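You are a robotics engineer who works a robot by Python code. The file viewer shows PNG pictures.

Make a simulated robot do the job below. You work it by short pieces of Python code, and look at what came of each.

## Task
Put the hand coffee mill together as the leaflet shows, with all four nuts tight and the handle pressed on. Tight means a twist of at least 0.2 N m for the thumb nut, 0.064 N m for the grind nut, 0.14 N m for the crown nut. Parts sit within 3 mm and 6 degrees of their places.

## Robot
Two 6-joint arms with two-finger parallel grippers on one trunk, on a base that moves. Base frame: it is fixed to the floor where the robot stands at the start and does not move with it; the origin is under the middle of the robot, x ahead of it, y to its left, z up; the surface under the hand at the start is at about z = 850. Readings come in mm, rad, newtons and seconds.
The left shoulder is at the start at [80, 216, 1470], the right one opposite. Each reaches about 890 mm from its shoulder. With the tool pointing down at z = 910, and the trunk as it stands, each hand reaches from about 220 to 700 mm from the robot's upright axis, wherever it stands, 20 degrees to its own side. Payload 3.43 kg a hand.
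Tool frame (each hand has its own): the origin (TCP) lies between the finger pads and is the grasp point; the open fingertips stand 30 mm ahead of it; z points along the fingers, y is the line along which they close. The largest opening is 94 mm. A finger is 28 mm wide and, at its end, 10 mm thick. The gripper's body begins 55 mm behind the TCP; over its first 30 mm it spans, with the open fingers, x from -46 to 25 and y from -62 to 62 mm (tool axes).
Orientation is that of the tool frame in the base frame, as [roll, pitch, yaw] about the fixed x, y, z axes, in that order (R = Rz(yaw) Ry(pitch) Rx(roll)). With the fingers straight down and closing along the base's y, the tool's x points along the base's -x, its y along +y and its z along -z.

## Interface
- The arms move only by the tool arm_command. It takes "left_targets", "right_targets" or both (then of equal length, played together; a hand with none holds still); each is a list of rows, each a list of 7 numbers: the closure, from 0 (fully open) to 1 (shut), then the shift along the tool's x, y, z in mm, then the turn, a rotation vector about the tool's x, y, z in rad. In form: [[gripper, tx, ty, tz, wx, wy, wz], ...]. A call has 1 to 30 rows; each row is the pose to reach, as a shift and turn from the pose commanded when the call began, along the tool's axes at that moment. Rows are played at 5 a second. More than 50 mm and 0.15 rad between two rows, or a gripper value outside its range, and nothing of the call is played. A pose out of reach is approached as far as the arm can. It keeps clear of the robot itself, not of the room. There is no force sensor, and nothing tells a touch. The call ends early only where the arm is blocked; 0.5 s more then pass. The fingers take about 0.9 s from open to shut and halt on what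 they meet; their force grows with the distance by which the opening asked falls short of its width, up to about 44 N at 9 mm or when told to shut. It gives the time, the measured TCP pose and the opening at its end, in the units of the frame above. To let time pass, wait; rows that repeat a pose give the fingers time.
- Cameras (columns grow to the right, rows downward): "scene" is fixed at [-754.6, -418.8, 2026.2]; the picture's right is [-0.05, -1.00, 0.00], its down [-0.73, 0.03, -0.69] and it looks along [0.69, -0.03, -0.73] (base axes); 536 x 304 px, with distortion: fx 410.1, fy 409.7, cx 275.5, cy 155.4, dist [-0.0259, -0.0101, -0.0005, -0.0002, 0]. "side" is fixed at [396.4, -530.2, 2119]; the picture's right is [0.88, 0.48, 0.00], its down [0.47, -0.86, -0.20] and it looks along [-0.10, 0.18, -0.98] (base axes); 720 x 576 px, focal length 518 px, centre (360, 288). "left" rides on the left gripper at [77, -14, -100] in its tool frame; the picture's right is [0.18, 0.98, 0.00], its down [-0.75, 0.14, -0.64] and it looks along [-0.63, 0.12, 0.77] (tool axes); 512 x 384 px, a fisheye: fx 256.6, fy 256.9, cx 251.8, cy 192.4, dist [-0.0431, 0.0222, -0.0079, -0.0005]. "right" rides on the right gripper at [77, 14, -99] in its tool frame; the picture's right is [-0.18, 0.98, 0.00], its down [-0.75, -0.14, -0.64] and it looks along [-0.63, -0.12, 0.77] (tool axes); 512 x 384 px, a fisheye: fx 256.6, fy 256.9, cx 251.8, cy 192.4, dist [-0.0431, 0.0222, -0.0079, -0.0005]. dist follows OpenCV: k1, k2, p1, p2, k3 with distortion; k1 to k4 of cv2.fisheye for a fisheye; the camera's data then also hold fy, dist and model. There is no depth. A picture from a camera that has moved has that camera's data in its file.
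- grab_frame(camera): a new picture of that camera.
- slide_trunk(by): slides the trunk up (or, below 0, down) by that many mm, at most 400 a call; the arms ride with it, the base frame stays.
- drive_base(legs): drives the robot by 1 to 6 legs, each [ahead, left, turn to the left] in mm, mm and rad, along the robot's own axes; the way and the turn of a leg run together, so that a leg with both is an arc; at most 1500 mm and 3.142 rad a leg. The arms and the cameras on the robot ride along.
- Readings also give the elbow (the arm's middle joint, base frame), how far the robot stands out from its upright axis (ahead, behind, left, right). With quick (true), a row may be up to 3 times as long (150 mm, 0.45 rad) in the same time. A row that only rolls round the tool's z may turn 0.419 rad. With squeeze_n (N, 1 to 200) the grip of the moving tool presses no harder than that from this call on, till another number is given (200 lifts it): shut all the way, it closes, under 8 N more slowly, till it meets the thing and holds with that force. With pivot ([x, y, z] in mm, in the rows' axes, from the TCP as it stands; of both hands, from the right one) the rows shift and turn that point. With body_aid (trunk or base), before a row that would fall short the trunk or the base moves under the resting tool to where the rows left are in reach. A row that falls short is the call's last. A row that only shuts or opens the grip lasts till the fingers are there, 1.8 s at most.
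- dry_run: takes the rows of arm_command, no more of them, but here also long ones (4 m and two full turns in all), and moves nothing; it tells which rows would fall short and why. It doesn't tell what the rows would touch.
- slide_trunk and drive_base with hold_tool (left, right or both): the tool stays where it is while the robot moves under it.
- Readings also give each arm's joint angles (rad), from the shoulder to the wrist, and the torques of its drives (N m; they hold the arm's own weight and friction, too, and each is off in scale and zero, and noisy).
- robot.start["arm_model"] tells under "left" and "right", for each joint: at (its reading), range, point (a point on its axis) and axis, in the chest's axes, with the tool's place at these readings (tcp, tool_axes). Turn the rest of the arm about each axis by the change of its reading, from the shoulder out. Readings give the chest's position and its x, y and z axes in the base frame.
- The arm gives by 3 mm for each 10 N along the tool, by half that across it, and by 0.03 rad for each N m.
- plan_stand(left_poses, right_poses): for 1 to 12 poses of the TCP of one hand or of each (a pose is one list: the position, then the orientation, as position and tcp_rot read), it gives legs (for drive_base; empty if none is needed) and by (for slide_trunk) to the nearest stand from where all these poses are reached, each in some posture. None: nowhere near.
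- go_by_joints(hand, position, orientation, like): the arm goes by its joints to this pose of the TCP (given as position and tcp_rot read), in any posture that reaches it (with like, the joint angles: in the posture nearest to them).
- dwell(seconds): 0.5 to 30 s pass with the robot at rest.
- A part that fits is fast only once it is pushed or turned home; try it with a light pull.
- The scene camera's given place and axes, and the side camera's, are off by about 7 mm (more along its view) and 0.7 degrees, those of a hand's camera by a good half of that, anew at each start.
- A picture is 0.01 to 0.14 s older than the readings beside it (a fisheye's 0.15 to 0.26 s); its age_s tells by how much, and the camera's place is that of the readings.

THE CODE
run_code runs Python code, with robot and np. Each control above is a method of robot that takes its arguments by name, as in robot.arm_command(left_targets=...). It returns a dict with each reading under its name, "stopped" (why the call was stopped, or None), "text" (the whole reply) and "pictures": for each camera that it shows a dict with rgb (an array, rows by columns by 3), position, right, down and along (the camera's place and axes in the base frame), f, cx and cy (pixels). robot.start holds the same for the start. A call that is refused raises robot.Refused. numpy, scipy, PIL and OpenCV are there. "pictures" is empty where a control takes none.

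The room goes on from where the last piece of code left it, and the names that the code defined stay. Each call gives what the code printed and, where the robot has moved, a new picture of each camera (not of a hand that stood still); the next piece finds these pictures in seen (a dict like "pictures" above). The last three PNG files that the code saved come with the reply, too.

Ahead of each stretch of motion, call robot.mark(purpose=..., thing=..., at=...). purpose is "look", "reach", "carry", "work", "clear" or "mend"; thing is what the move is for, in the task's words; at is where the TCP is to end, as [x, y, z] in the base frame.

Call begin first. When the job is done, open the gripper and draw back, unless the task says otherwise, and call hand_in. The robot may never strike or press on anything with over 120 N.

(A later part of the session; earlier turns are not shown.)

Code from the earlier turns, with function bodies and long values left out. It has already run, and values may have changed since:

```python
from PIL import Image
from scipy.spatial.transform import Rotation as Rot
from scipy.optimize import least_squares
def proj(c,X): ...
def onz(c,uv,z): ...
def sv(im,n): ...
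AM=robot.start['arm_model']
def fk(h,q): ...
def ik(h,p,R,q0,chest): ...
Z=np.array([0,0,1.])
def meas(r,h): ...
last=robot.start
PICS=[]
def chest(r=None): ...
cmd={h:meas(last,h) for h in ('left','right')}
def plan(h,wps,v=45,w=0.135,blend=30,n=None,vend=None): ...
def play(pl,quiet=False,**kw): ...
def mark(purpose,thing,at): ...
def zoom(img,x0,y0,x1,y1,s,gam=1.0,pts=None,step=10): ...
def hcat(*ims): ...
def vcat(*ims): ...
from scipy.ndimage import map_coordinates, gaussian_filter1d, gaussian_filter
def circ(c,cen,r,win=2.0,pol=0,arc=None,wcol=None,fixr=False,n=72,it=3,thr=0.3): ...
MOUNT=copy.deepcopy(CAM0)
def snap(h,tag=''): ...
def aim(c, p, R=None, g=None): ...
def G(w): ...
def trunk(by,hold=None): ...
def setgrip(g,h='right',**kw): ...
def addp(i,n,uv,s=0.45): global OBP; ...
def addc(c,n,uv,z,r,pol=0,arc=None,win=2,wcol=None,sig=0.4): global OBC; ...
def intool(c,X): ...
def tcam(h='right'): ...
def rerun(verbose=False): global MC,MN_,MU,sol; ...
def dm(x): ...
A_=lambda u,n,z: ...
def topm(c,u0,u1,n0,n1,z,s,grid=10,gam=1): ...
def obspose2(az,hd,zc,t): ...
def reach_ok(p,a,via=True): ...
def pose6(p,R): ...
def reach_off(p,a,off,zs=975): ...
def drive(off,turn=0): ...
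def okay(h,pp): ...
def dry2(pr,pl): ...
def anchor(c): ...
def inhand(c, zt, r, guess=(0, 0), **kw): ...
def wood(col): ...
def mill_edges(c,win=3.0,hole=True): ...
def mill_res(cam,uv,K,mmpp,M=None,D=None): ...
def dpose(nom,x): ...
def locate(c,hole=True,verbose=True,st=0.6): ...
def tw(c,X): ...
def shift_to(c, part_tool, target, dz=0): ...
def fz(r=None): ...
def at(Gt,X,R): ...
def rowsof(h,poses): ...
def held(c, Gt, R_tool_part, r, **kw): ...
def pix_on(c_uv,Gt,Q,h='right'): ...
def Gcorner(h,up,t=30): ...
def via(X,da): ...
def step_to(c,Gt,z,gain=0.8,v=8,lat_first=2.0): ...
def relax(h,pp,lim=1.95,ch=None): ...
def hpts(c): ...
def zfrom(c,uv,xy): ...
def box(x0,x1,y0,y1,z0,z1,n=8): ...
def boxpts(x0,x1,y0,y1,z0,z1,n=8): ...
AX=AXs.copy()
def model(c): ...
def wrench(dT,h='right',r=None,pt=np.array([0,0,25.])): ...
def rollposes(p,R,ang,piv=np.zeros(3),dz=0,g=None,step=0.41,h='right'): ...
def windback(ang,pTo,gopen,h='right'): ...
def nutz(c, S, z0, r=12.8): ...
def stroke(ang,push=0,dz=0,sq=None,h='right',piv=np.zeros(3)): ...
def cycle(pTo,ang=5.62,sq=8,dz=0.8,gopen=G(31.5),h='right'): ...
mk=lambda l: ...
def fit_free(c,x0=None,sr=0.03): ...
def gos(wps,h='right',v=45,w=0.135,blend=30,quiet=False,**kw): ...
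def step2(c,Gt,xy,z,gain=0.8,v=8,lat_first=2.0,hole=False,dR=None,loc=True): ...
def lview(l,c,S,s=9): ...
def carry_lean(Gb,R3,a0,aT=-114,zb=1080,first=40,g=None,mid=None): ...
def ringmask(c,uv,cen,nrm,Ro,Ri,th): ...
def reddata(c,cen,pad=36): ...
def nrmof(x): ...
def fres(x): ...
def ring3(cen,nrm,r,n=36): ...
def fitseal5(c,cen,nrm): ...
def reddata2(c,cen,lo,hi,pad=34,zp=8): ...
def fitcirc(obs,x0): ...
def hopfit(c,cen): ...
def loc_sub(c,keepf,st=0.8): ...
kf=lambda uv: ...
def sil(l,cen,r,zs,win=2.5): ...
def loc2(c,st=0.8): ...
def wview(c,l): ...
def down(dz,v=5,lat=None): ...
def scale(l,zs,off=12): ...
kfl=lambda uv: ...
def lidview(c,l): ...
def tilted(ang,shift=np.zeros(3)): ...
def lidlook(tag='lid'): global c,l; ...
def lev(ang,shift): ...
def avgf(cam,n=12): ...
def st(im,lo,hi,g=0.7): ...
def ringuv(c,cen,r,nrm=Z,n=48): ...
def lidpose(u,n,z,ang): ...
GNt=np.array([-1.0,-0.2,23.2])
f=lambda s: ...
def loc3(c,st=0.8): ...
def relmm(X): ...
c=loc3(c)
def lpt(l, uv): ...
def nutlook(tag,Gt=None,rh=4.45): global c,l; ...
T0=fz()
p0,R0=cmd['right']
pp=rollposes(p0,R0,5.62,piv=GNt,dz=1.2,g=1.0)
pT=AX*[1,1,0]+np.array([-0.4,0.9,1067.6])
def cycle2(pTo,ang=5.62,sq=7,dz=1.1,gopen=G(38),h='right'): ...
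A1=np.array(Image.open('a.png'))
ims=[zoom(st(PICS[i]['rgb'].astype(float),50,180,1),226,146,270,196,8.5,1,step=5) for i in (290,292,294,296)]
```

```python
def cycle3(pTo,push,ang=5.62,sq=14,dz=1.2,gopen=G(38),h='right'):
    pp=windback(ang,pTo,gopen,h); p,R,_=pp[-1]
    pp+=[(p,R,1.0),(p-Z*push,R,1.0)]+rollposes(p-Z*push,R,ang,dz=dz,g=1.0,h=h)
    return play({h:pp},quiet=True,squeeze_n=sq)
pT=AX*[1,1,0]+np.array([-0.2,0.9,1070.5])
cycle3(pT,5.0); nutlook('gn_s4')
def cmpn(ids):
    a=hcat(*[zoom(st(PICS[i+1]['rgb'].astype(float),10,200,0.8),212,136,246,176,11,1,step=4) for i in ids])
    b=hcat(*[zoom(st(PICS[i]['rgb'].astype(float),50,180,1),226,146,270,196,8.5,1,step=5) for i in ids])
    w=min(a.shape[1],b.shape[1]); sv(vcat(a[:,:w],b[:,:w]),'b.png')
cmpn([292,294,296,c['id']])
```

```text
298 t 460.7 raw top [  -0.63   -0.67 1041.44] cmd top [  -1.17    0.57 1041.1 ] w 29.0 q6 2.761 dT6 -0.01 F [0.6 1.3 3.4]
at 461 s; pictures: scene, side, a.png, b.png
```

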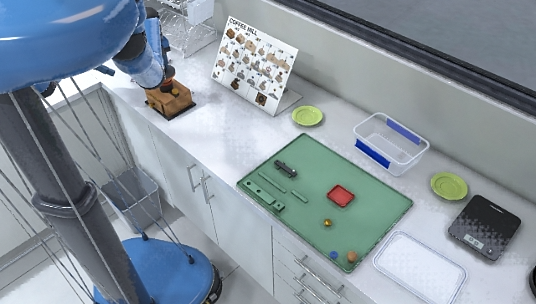

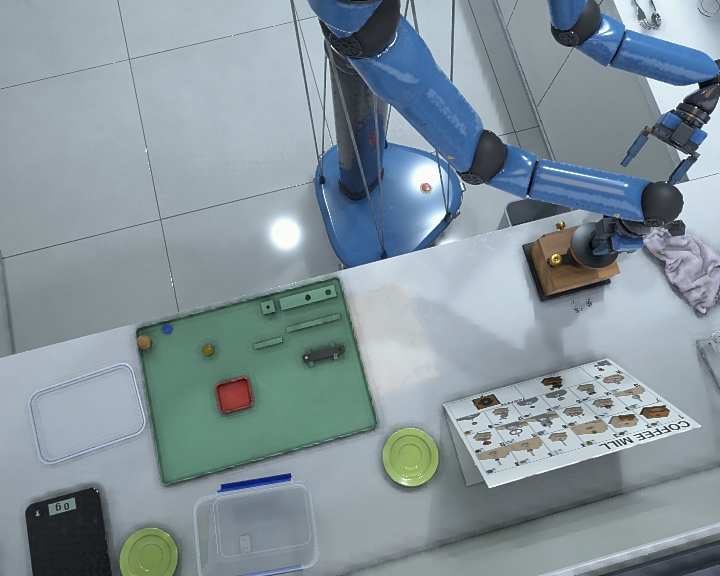

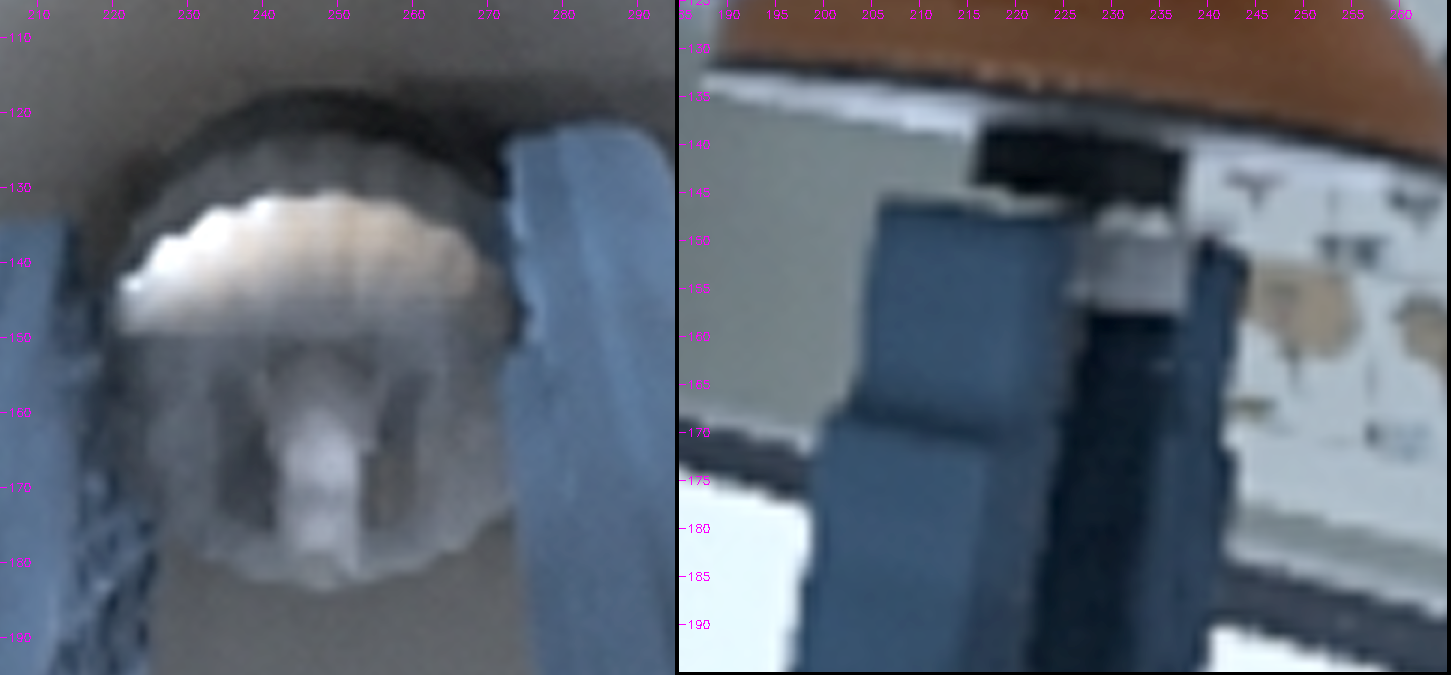

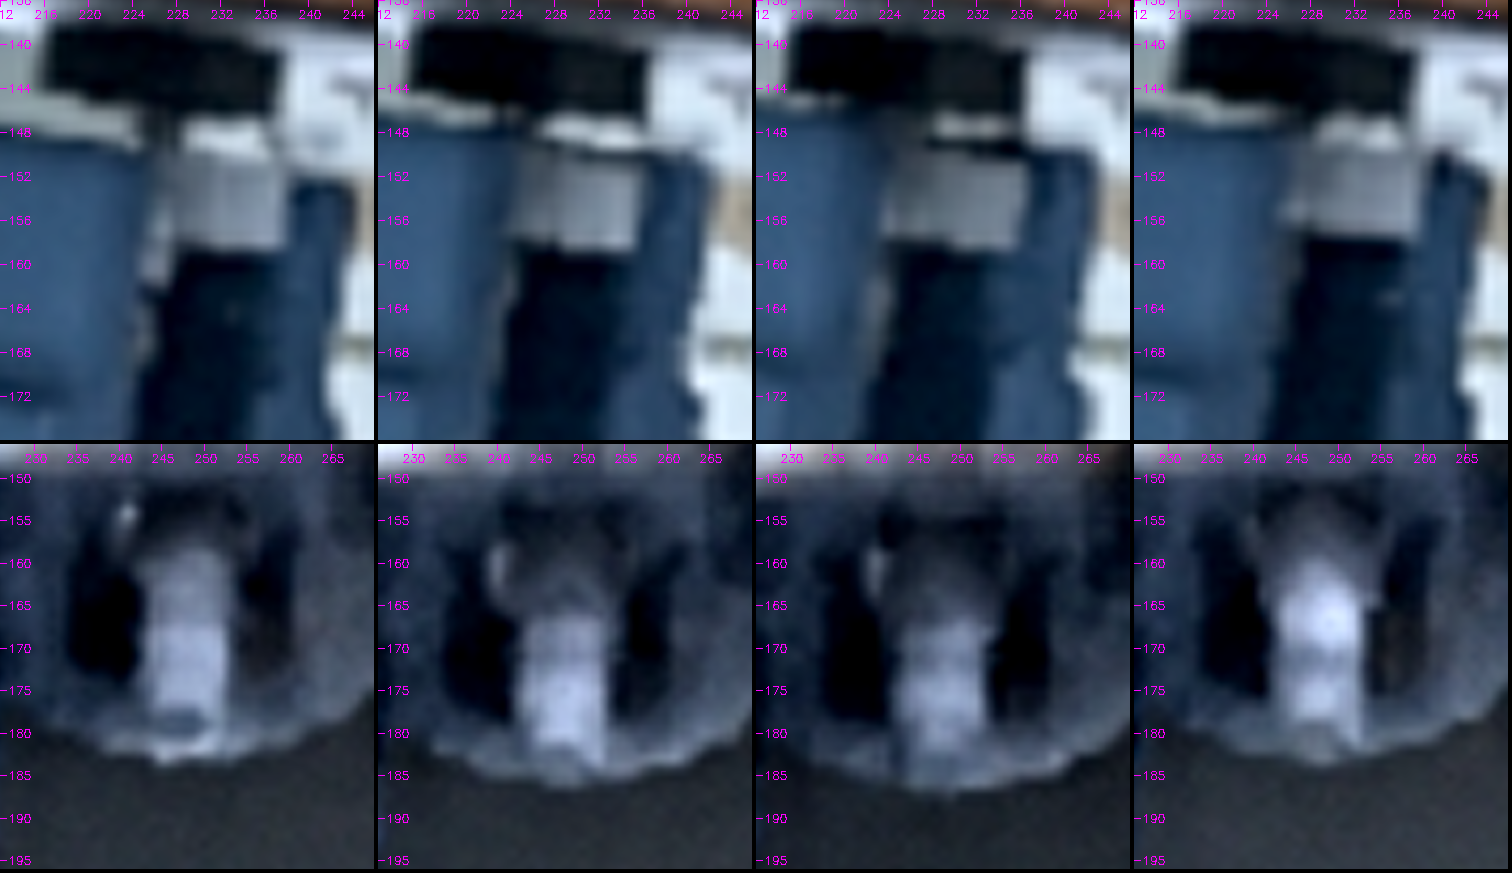

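```python
SIDE=[]
def cycle4(pTo,push,ang=5.62,sq=20,dz=1.1,gopen=G(38),h='right'):
    pp=windback(ang,pTo,gopen,h); p,R,_=pp[-1]
    play({h:pp[:4]},quiet=True); l_=snap('left','gap'); l_['avg']=avgf('left',4); r_=snap('right','gap'); SIDE.append((l_,r_))
    pp=pp[4:]+[(p,R,1.0),(p-Z*push,R,1.0)]+rollposes(p-Z*push,R,ang,dz=dz,g=1.0,h=h)
    return play({h:pp},quiet=True,squeeze_n=sq)
pT=AX*[1,1,0]+np.array([-0.2,0.9,1070.3])
cycle4(pT,6.5); nutlook('gn_s5'); cmpn([294,296,298,c['id']])
sv(hcat(*[zoom(st(l_['avg'],10,220,0.9),205,136,250,178,14,1,step=4) for l_,r_ in SIDE]),'c.png')
```

```text
302 t 469.2 raw top [  -2.19    0.32 1042.39] cmd top [  -1.17    0.57 1039.5 ] w 29.2 q6 2.759 dT6 0.02 F [-1.1  0.   9.9]
at 469 s; pictures: scene, side, a.png, b.png, c.png
```

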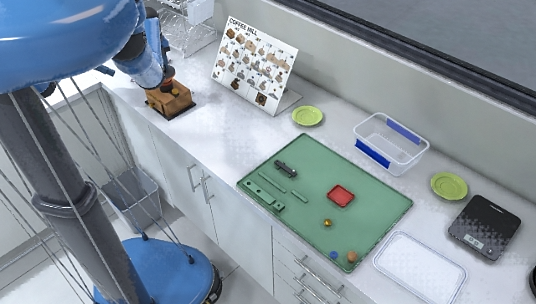

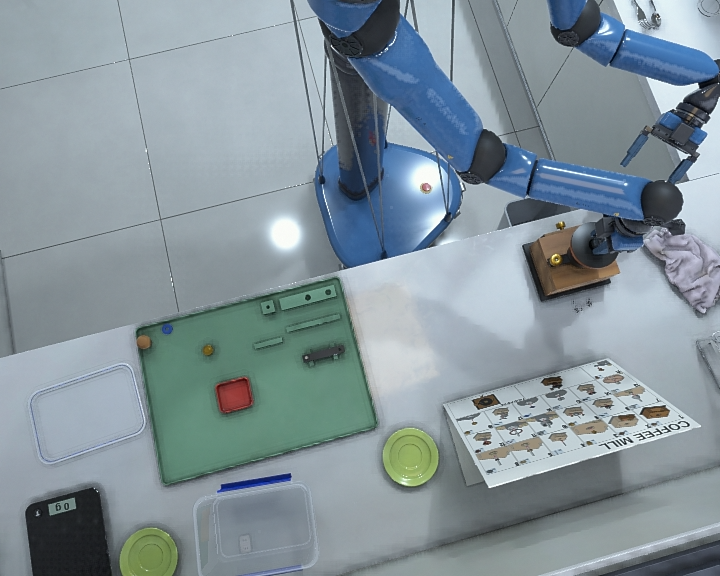

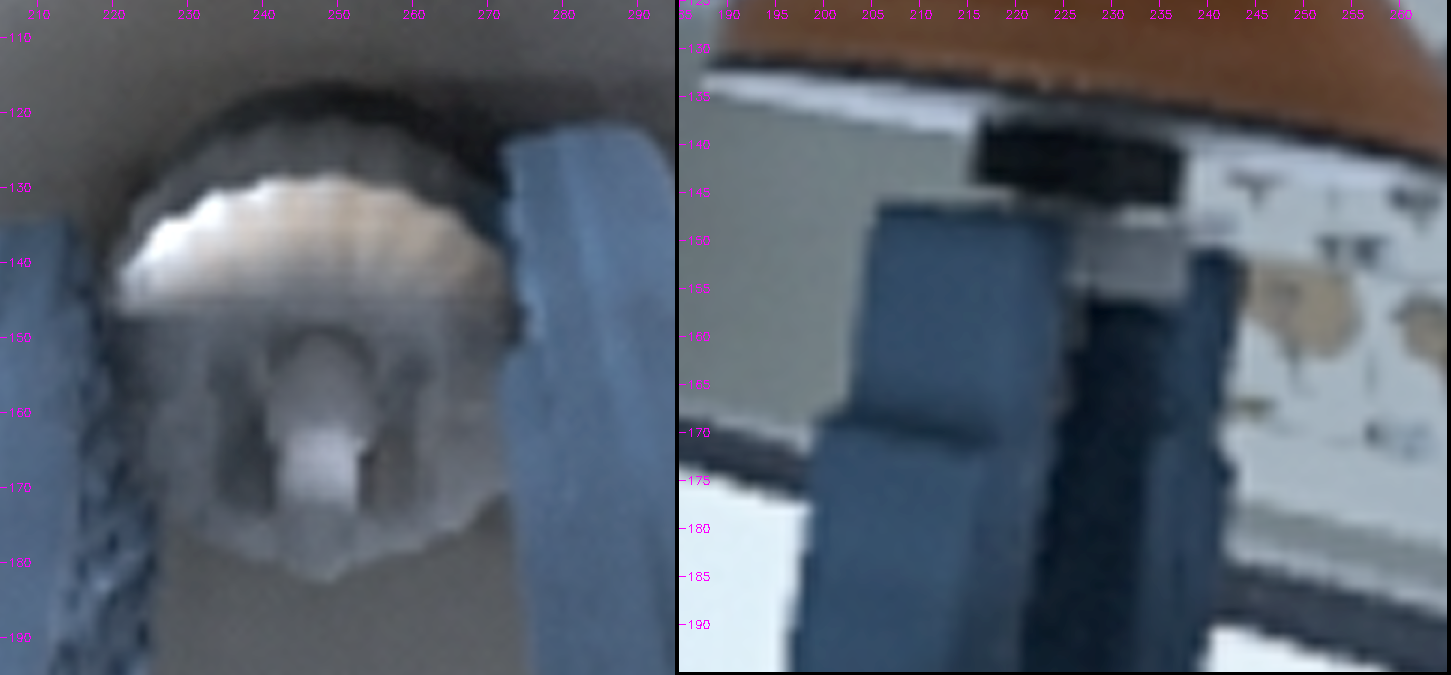

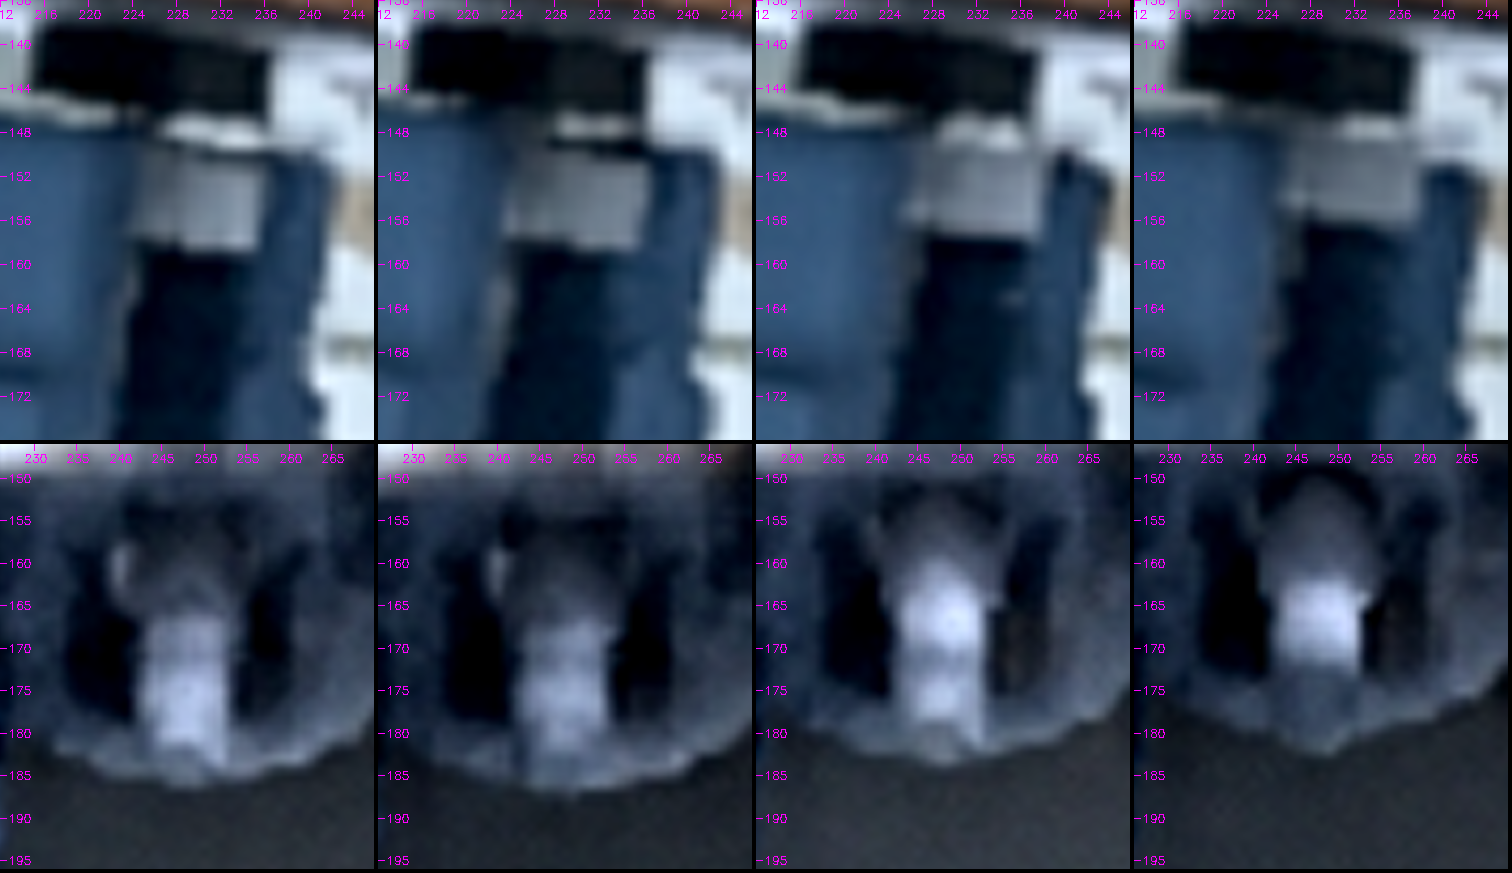

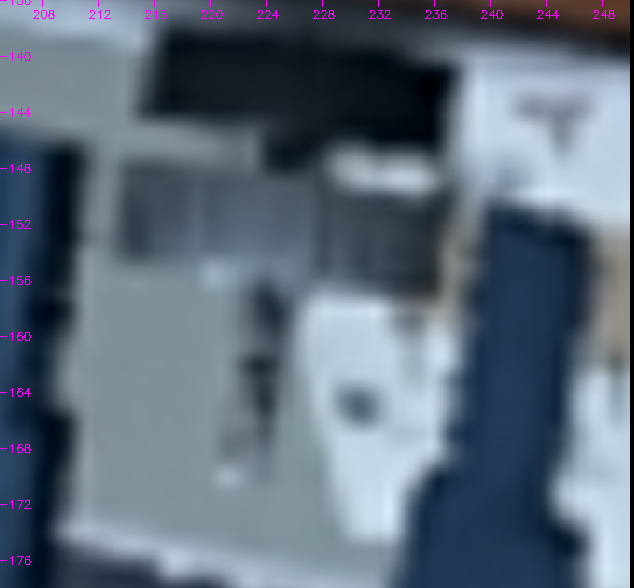

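```python
pT=AX*[1,1,0]+np.array([-0.2,0.9,1069.2])
cycle3(pT,6.5,sq=20,dz=1.1); nutlook('gn_s6'); cmpn([296,298,302,c['id']])
```

```text
304 t 478.0 raw top [  -2.18   -0.15 1041.38] cmd top [  -1.17    0.57 1038.4 ] w 29.1 q6 2.761 dT6 0.0 F [-3.3  0.7 10. ]
at 478 s; pictures: scene, side, a.png, b.png
```

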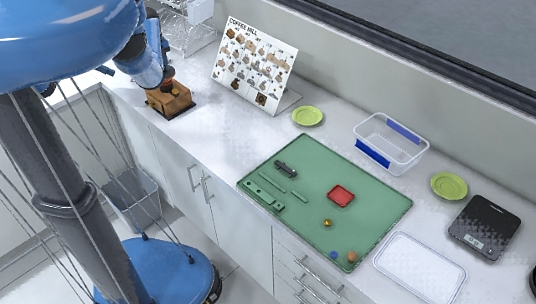

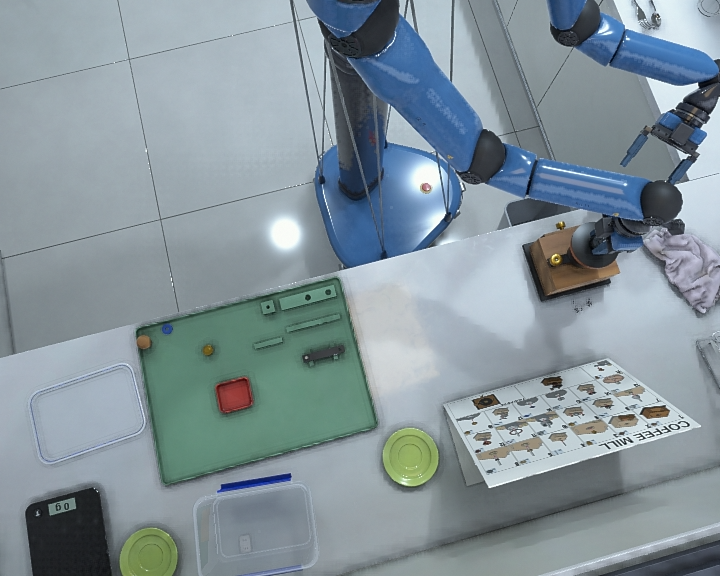

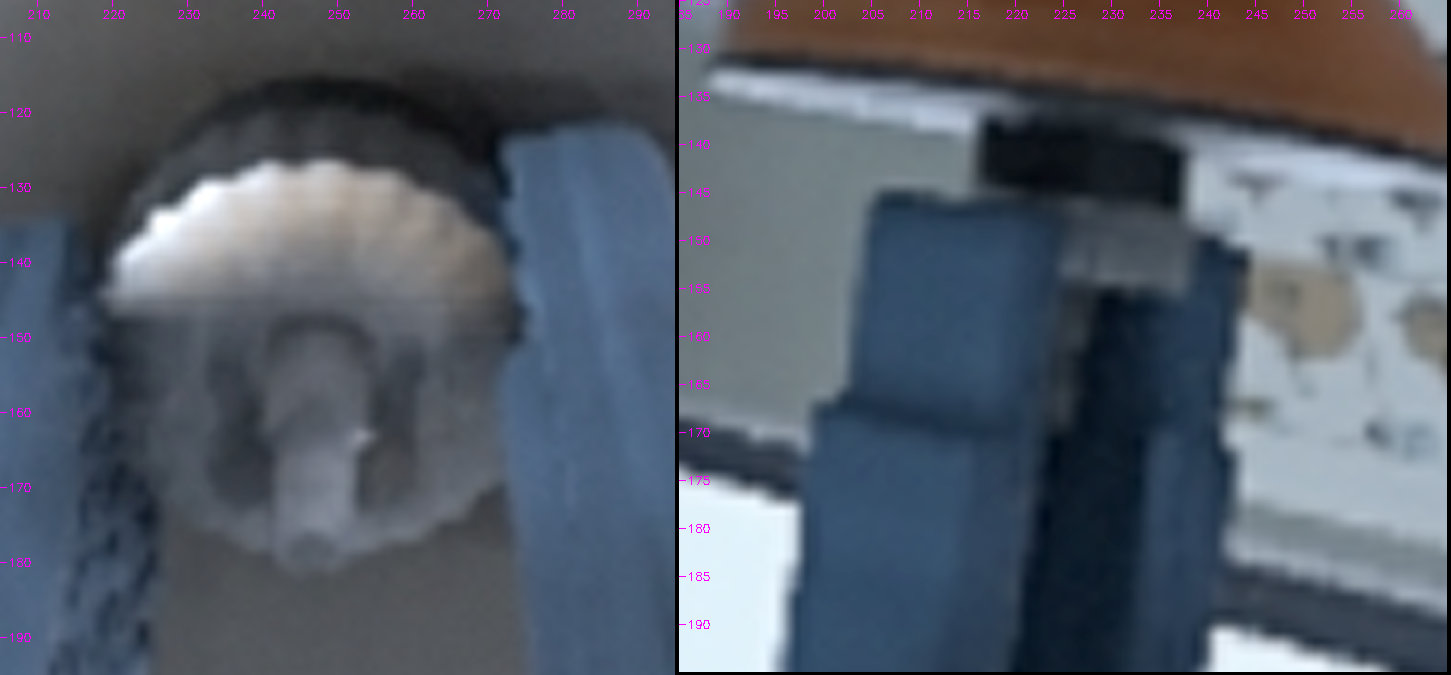

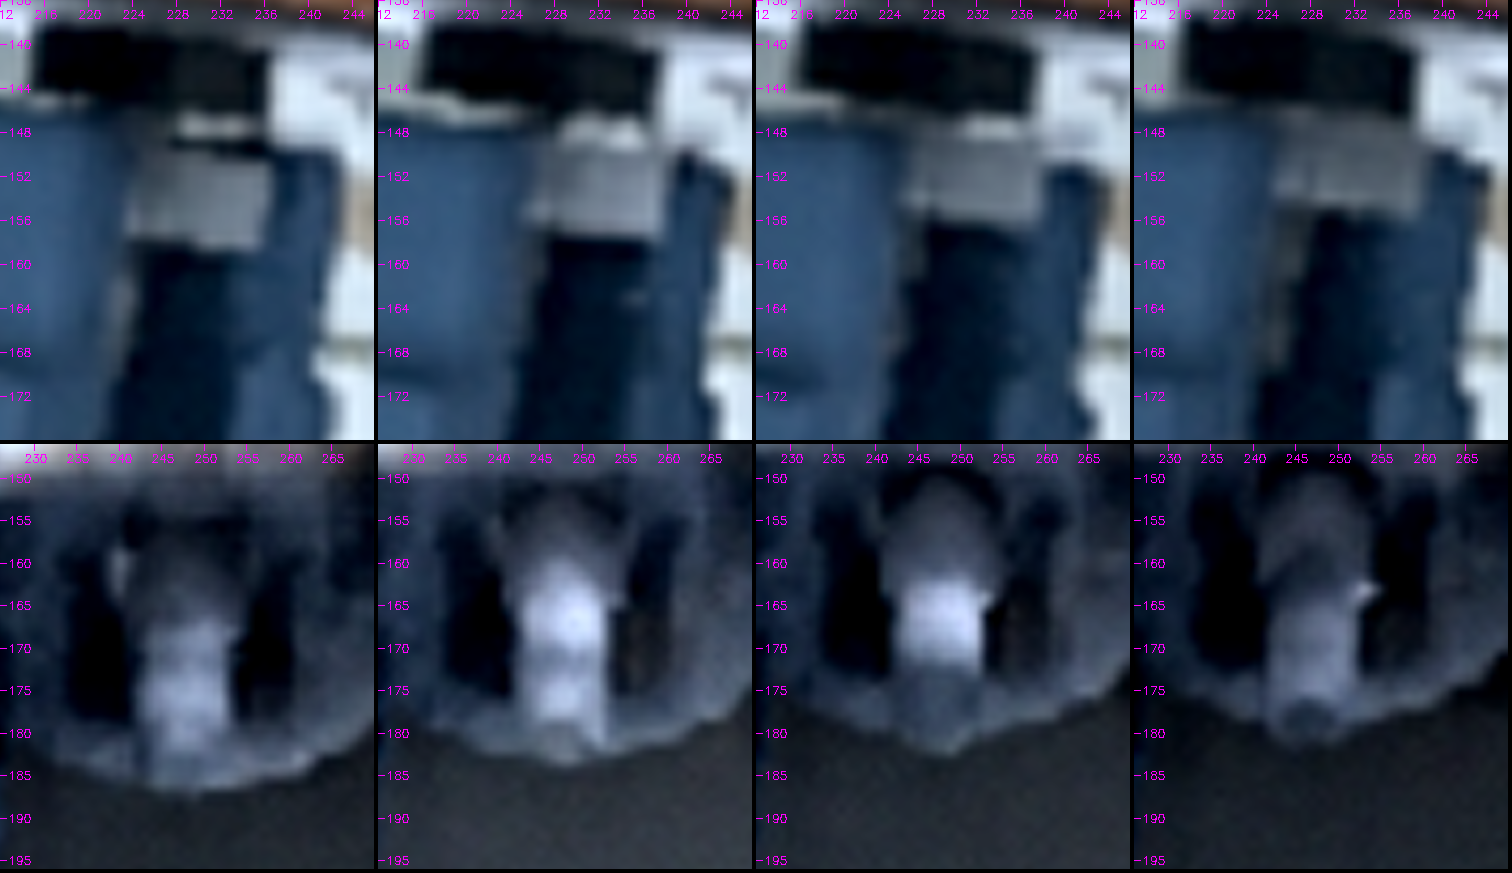

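```python
pT=AX*[1,1,0]+np.array([-0.2,0.9,1069.3])
pp=windback(5.62,pT,G(38)); p,R,_=pp[-1]
pp+=[(p,R,1.0),(p-Z*6.0,R,1.0)]+rollposes(p-Z*6.0,R,1.6,dz=0.3,g=1.0)
play({'right':pp},quiet=True,squeeze_n=14); tot=1.6
def rep():
    print('tot',round(tot,2),'dT6',round((fz()-T0)[6],3),'q6',last['right_joint angles'][6],'lag',round(Rot.from_matrix(meas(last,'right')[1].T@cmd['right'][1]).as_rotvec()[2],4),'w',last['right_width'],'z',last['right_position'][2],'F',wrench(fz()-T0))
rep()
while tot<5.3 and (fz()-T0)[6]<0.09:
    p,R=cmd['right']; play({'right':rollposes(p,R,0.8,dz=0.1,g=1.0)},quiet=True); tot+=0.8; rep()
nutlook('gn_s7'); cmpn([298,302,304,c['id']])
```

```text
tot 1.6 dT6 0.02 q6 -1.257 lag 0.0006 w 29.1 z 1064.6 F [0.4 0.6 7.5]
tot 2.4 dT6 0.02 q6 -0.456 lag 0.0016 w 29.1 z 1064.5 F [0.5 1.  7.9]
tot 3.2 dT6 0.03 q6 0.344 lag 0.0014 w 29.1 z 1064.2 F [0.9 2.6 7.4]
tot 4.0 dT6 0.03 q6 1.138 lag 0.0045 w 29.2 z 1065.0 F [-1.2  3.4  8. ]
tot 4.8 dT6 0.04 q6 1.943 lag 0.0034 w 28.9 z 1064.9 F [-2.6  0.5  8.4]
tot 5.6 dT6 0.03 q6 2.74 lag 0.0024 w 29.4 z 1064.8 F [-0.2  0.4  6.1]
306 t 488.3 raw top [  -2.07    0.34 1041.48] cmd top [  -1.16    0.55 1039.3 ] w 29.4 q6 2.74 dT6 0.03 F [-0.2  0.4  6.1]
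at 488 s; pictures: scene, side, a.png, b.png
```

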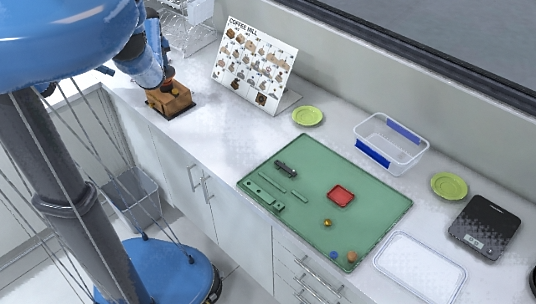

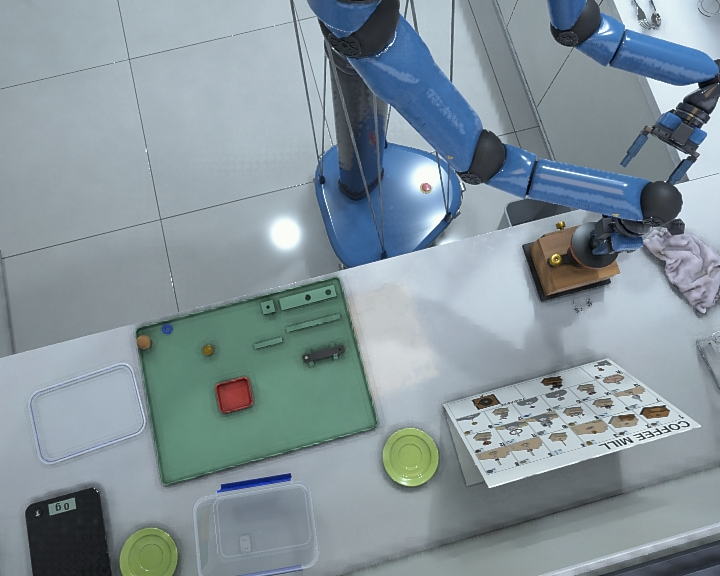

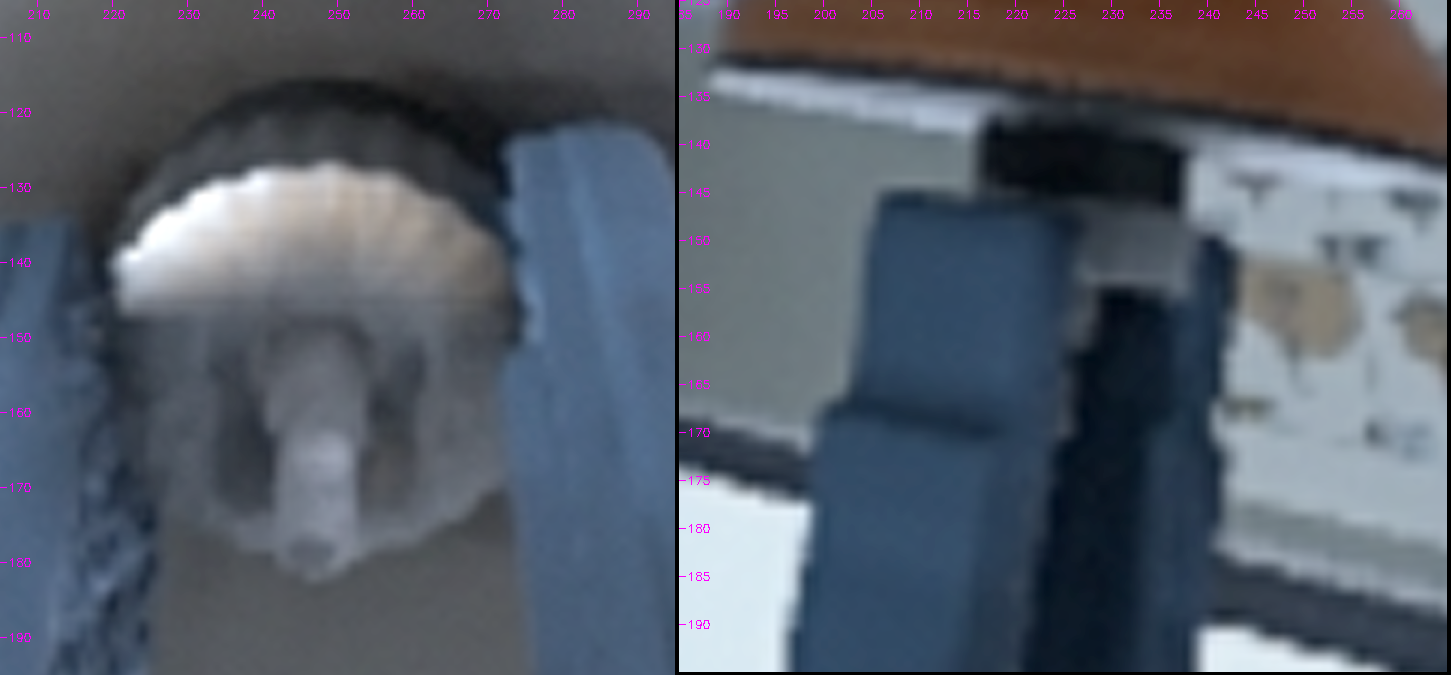

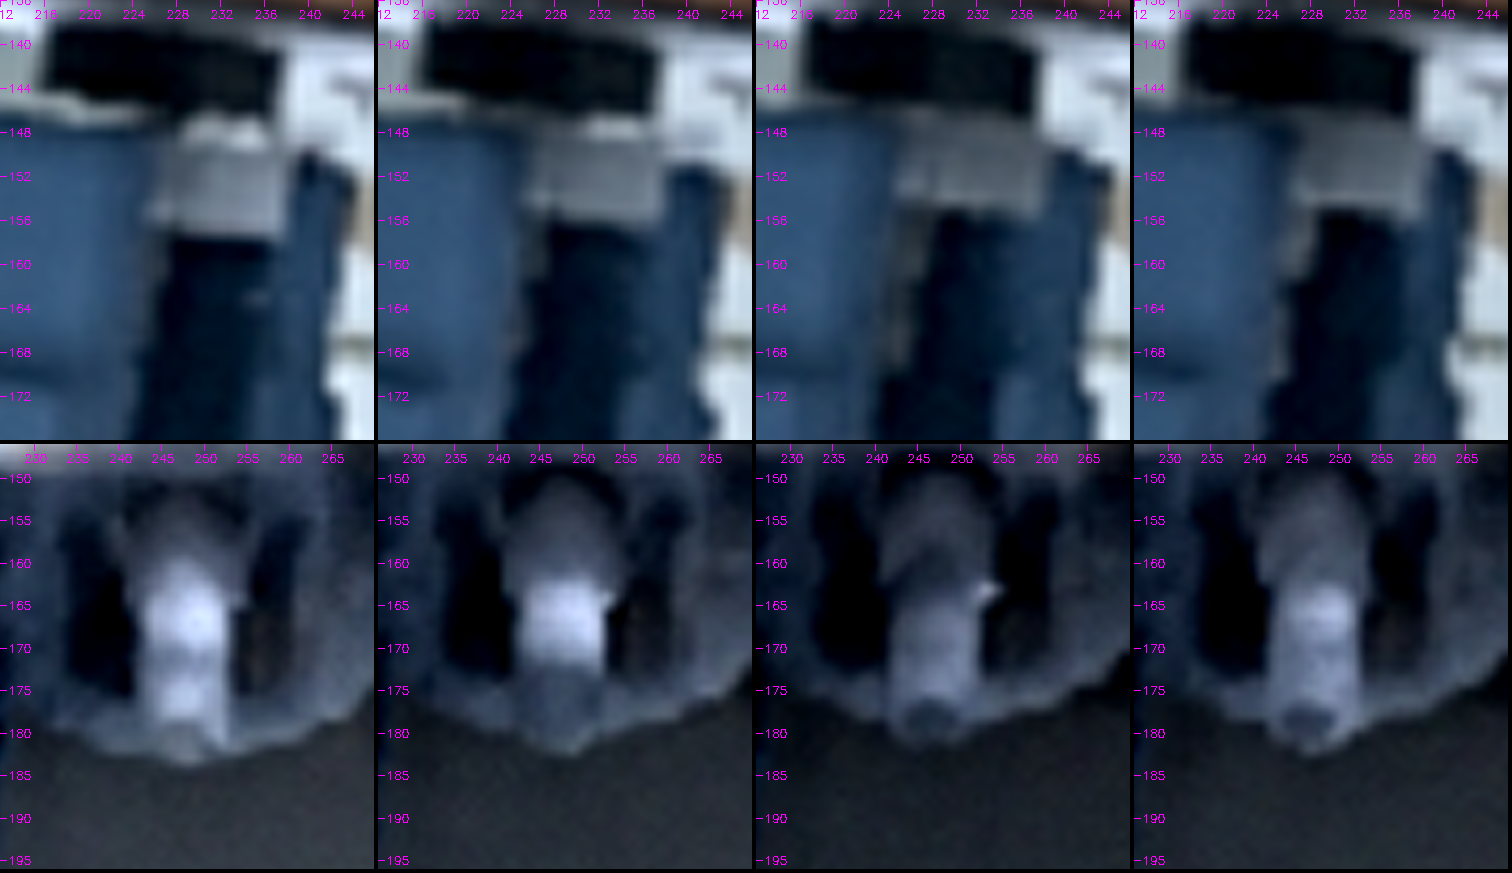

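```python
print(cmd['left'][0],cmd['left'][1].round(2),last['left_joint angles'],MOUNT.keys() if hasattr(MOUNT,'keys') else MOUNT)
ch=chest(); print('shoulder',ch[0]+ch[1]@np.array(AM['left']['point'][1]), [np.round(r,2) for r in AM['left']['range']])
def Rside(az,pitch,camdown=True):
    z=np.array([np.cos(np.radians(az))*np.cos(np.radians(pitch)),np.sin(np.radians(az))*np.cos(np.radians(pitch)),-np.sin(np.radians(pitch))])
    y=np.cross(Z,z); y/=np.linalg.norm(y); x=np.cross(y,z)
    if (x[2]<0)!=camdown: x,y=-x,-y
    return np.stack([x,y,z],1)
SX=AX*[1,1,0]+np.array([-1.2,0.4,0])
for az in (-60,-75,-90,-105):
    for cd in (True,False):
        R=Rside(az,4,cd); p=at([0,0,24],SX+Z*1038,R)
        q0=np.array(last['left_joint angles']); 
        if not cd: q0[6]+=np.pi
        q,e=ik('left',p,R,q0,ch); pts=fk('left',q)[2]
        print(az,cd,q.round(2),'e %.1f'%e,'elb',np.round(ch[0]+ch[1]@pts[3]),'wr',np.round(ch[0]+ch[1]@pts[5]))
```

```text
[ 729.59  214.35 1052.92] [[ 0.05  1.   -0.07]
 [ 0.53 -0.09 -0.84]
 [-0.85  0.   -0.53]] [0.37, 0.367, 0.0, 1.271, 1.014, -1.765, -1.613] dict_keys(['right', 'left'])
shoulder [ 260.99  338.89 1503.38] [array([-1.87,  1.87]), array([-1.15,  2.16]), array([0., 0.]), array([0.03, 2.57]), array([-2.86,  2.86]), array([-2.01,  2.01]), array([-3.,  3.])]
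-60 True [-0.14  0.02  0.    1.39  1.67 -0.64 -1.75] e 0.0 elb [ 301.  322. 1142.] wr [ 583.  200. 1054.]
-60 False [-0.14  0.02  0.    1.39  1.67 -0.64  1.39] e 0.0 elb [ 300.  322. 1142.] wr [ 583.  200. 1054.]
-75 True [-0.03  0.15  0.    1.23  1.61 -1.01 -1.75] e 0.0 elb [ 347.  313. 1150.] wr [ 638.  223. 1054.]
-75 False [-0.03  0.15  0.    1.23  1.61 -1.01  1.39] e 0.0 elb [ 346.  313. 1150.] wr [ 638.  223. 1054.]
-90 True [ 0.02  0.33  0.    0.98  1.57 -1.32 -1.83] e 0.0 elb [ 409.  302. 1172.] wr [ 697.  231. 1054.]
-90 False [ 0.02  0.33  0.    0.98  1.57 -1.32  1.32] e 0.0 elb [ 409.  302. 1172.] wr [ 697.  231. 1054.]
-105 True [ 0.04  0.63  0.    0.47  1.49 -1.57 -2.05] e 0.0 elb [ 498.  283. 1232.] wr [ 756.  223. 1054.]
-105 False [ 0.04  0.63  0.    0.47  1.49 -1.57  1.1 ] e 0.0 elb [ 497.  283. 1232.] wr [ 756.  223. 1054.]
at 488 s; pictures: none, as the robot has not moved
```

```python
OBSL=(cmd['left'][0].copy(),cmd['left'][1].copy())
RLs=Rside(-75,4); dL=RLs[:,2]*[1,1,0]; dL/=np.linalg.norm(dL)
def lpose(s,z): return at([0,0,30],SX+dL*s+Z*z,RLs)   # s: how far the fingertips are past the shaft's axis; z: their middle height
pl=plan('left',[(OBSL[0]*0.4+lpose(-45,1044)*0.6+Z*3,Rside(-82,12),G(70)),(lpose(-45,1042),RLs,G(48))],v=35,w=0.1,blend=30)
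p0,R0=cmd['right']; n=len(pl)
pr=[(p0+Z*3,R0,G(37))]*2+[(p0+Z*(3+22*min(1,k/4)),R0,G(37)) for k in range(1,n-1)]
print(n,p0[2]+25)
if okay('left',pl) and okay('right',pr):
    mark('reach','grind nut',lpose(6,1038))
    play({'left':pl+[pl[-1]],'right':pr+[pr[-1]]})
    c=snap('right','hold0'); l=snap('left','hold0')
    sv(hcat(zoom(c['rgb'],120,30,350,230,3.5,0.8,step=20),zoom(l['rgb'],130,40,380,240,3.5,0.8,step=20)),'a.png')
```

```text
7 1087.5000000000005
left t 490.2 p [ 677.9   75.  1044.9] err [0.3  0.37 0.81] rot err [-0.27 -0.12  0.17] w 47.8 q [ 0.09  0.06  0.    1.35  1.57 -1.12 -1.71] chest z 1502.0 stop None
right t 490.2 p [ 695.6    2.1 1085.1] err [-2.39 -0.66 -2.4 ] rot err [-0.12  0.13  0.14] w 37.0 q [-0.41  0.61  0.    1.27 -0.   -1.88  2.74] chest z 1502.0 stop None
at 490 s; pictures: scene, right, left, side, a.png
```

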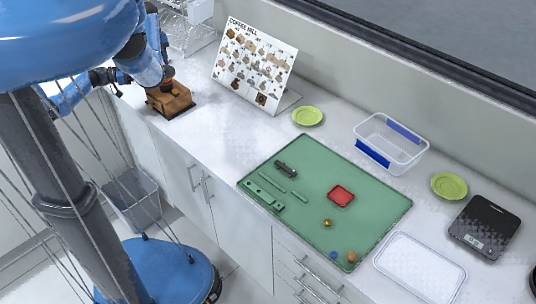

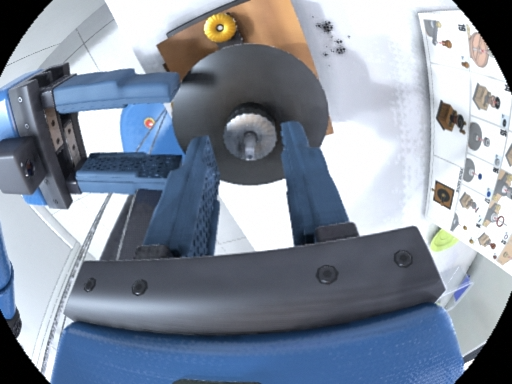

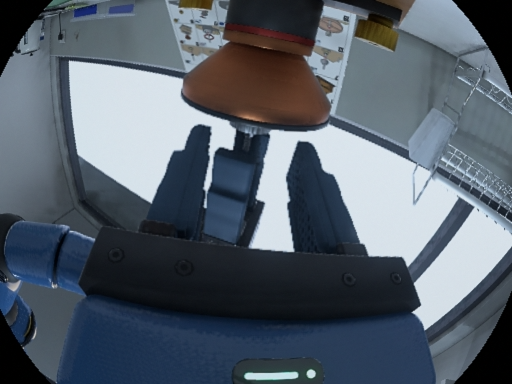

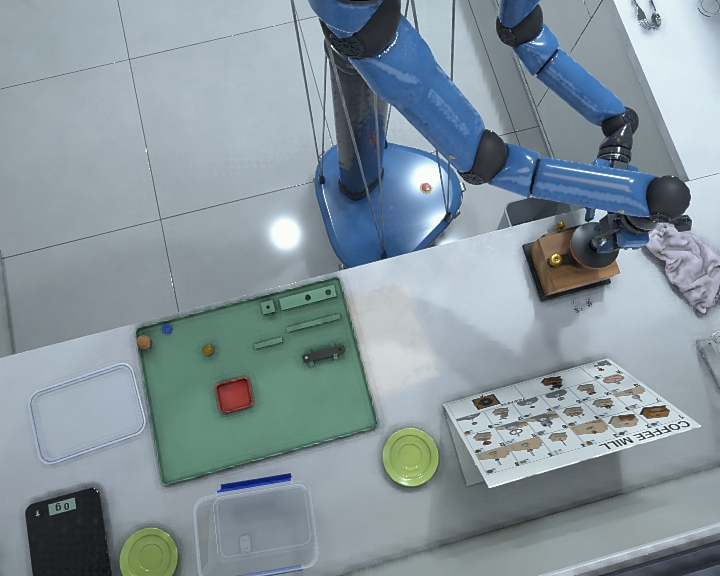

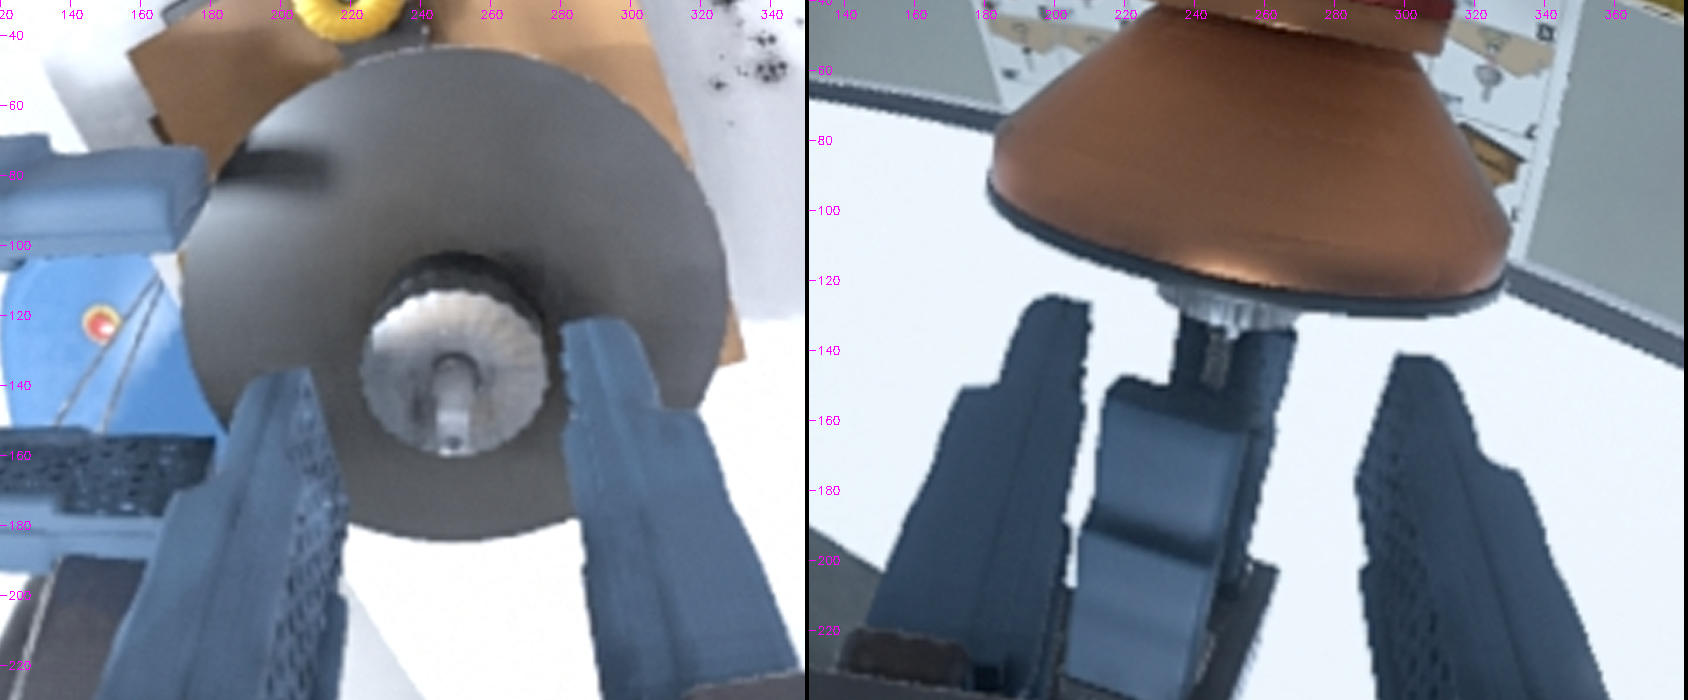

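```python
cH,lH=c,l
cH=loc3(cH)
oe=circ(cH,SX+Z*1019.8,53.4,2.5,arc=[(-60,95)]); on=circ(cH,SX+Z*1041,15.8,1.5); print('lid',(oe['c']-AX).round(2),oe['r'],'nut',(on['c']-AX).round(2),on['r'])
LC=oe['c']*[1,1,0]
# left picture: the lid's upper edge against the window
az=np.degrees(np.arctan2(*(lH['position']-AX)[1::-1])); th=np.radians(np.r_[np.arange(az-72,az-22,2.5),np.arange(az+22,az+72,2.5)]); dd_=np.stack([np.cos(th),np.sin(th),0*th],1)
Xm=LC+Z*1020+dd_*53.4; uvm=proj(lH,Xm); tg_=np.gradient(uvm,axis=0); nr=np.stack([-tg_[:,1],tg_[:,0]],1); nr/=np.linalg.norm(nr,axis=1)[:,None]; nr*=np.sign(nr[:,1:2]+1e-9)
g_=lH['rgb'].astype(float).mean(2); ts=np.arange(-8,8.01,0.1); E_=[]
for q_,n_ in zip(uvm,nr):
    pr_=map_coordinates(g_,[q_[1]+ts*n_[1],q_[0]+ts*n_[0]],order=1); k=np.argmax(np.gradient(gaussian_filter1d(pr_,5))); E_.append(q_+ts[k]*n_)
E_=np.array(E_)
def f(x):
    Xc=onz(dict(lH,position=lH['position']+x),E_,1020); return np.r_[(np.linalg.norm((Xc-LC)[:,:2],axis=1)-53.4)/0.4,x/3]
s_=least_squares(f,np.zeros(3),loss='cauchy'); print('left hand true - read',s_.x.round(2),'along',(s_.x@dL).round(2),'res',np.abs(s_.fun[:-3]).mean())
pL_,RL_=lH['pose']; w_=last['left_width']/2
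tips_=np.array([pL_+s_.x+RL_@np.array([x,y*w_,30]) for x in (-14,14) for y in (-1,1)]); print((tips_-AX).round(1))
sv(hcat(zoom(cH['rgb'],120,30,350,230,3.5,0.8,step=20,pts=[proj(cH,tips_),oe['uv'],on['uv']]),zoom(lH['rgb'],160,60,350,190,5,0.8,step=20,pts=[uvm,E_])),'a.png')
```

```text
dp [0.66 1.6  0.09] [26  0 20  8] mad 0.12
lid [  -0.15    0.98 1019.8 ] 52.87684430033748 nut [  -0.89    1.04 1041.  ] 15.856403581155277
left hand true - read [-2.17  1.88 -2.63] along -2.38 res 0.3459771539991259
[[ -36.3   38.  1053.5]
 [   9.9   50.5 1053.5]
 [ -36.7   39.7 1025.6]
 [   9.4   52.2 1025.6]]
at 490 s; pictures: a.png
```

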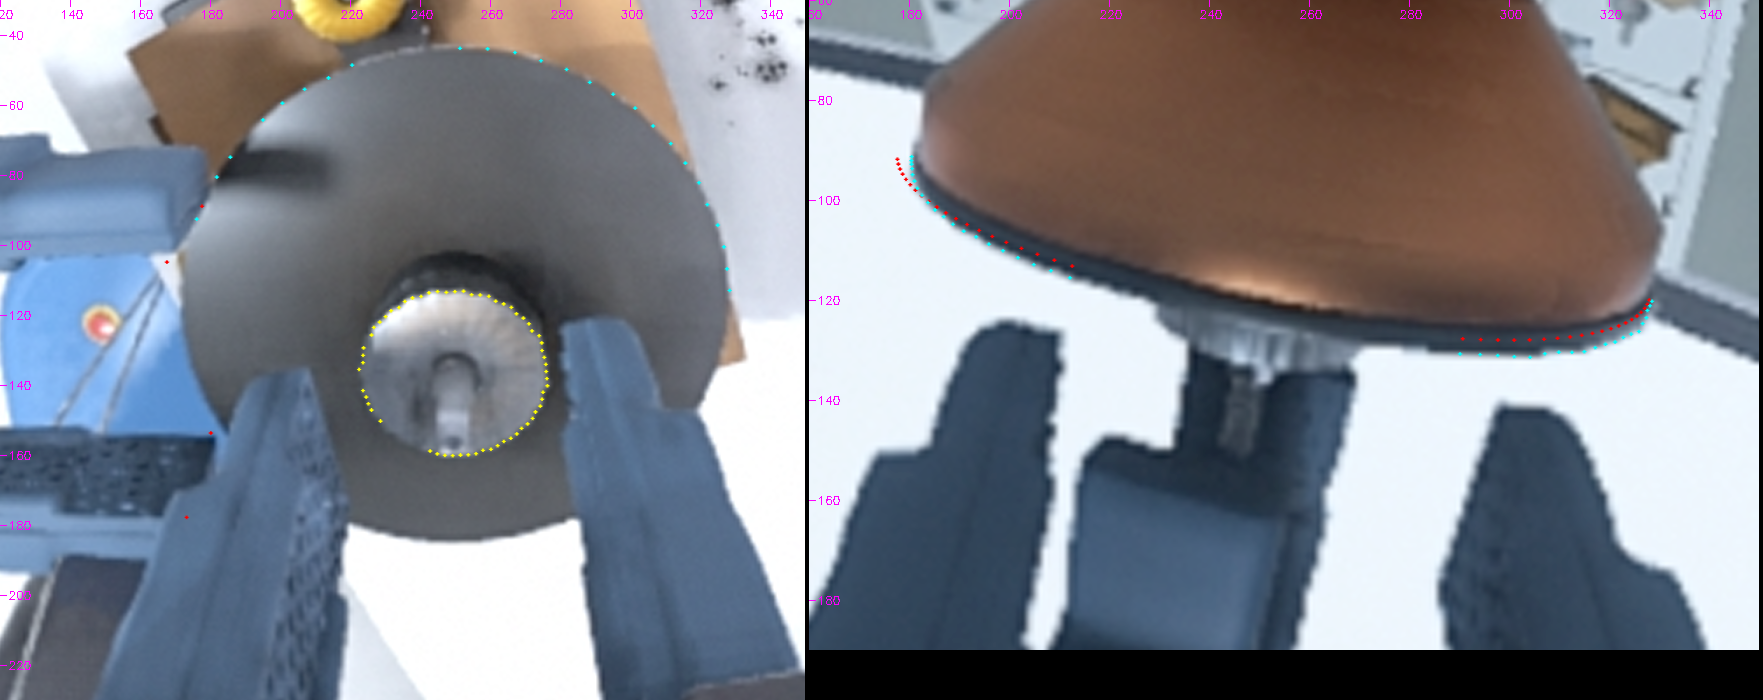

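```python
p0,R0=cmd['right']; pR1=p0+np.array([0.8,-0.6,1.0])
pL0=cmd['left'][0].copy(); pL1=pL0+dL*51.8+np.cross(Z,dL)*0.6-Z*2.0
pl=plan('left',[(pL0+dL*20-Z*2.0,RLs,G(44)),(pL1,RLs,G(42))],v=14,blend=8); pl=[(pL0,RLs,G(48))]+pl; n=len(pl)
pr=[(pR1,R0,max(G(37-10*(k+1)),0) if k<2 else G(13)) for k in range(n)]
play({'left':pl+[pl[-1]],'right':pr+[pr[-1]]},squeeze_n=30)
T0=fz(); TL0=np.array(last['left_joint torques'])
c=snap('right','hold1'); l=snap('left','hold1')
sv(hcat(zoom(c['rgb'],150,50,320,210,4.5,0.8,step=20),zoom(l['rgb'],150,60,350,220,4.5,0.6,step=20)),'a.png')
```

```text
left t 492.1 p [ 692.7   27.4 1043.6] err [1.12 2.65 1.51] rot err [-0.33 -0.11 -0.06] w 47.8 q [-0.03  0.14  0.    1.25  1.61 -1.01 -1.74] chest z 1502.0 stop None
right t 492.1 p [ 696.7    3.3 1087. ] err [-2.09  1.14 -1.5 ] rot err [-0.16 -0.03  0.08] w 13.1 q [-0.41  0.62  0.    1.27 -0.   -1.89  2.74] chest z 1502.0 stop None
at 492 s; pictures: scene, right, left, side, a.png
```

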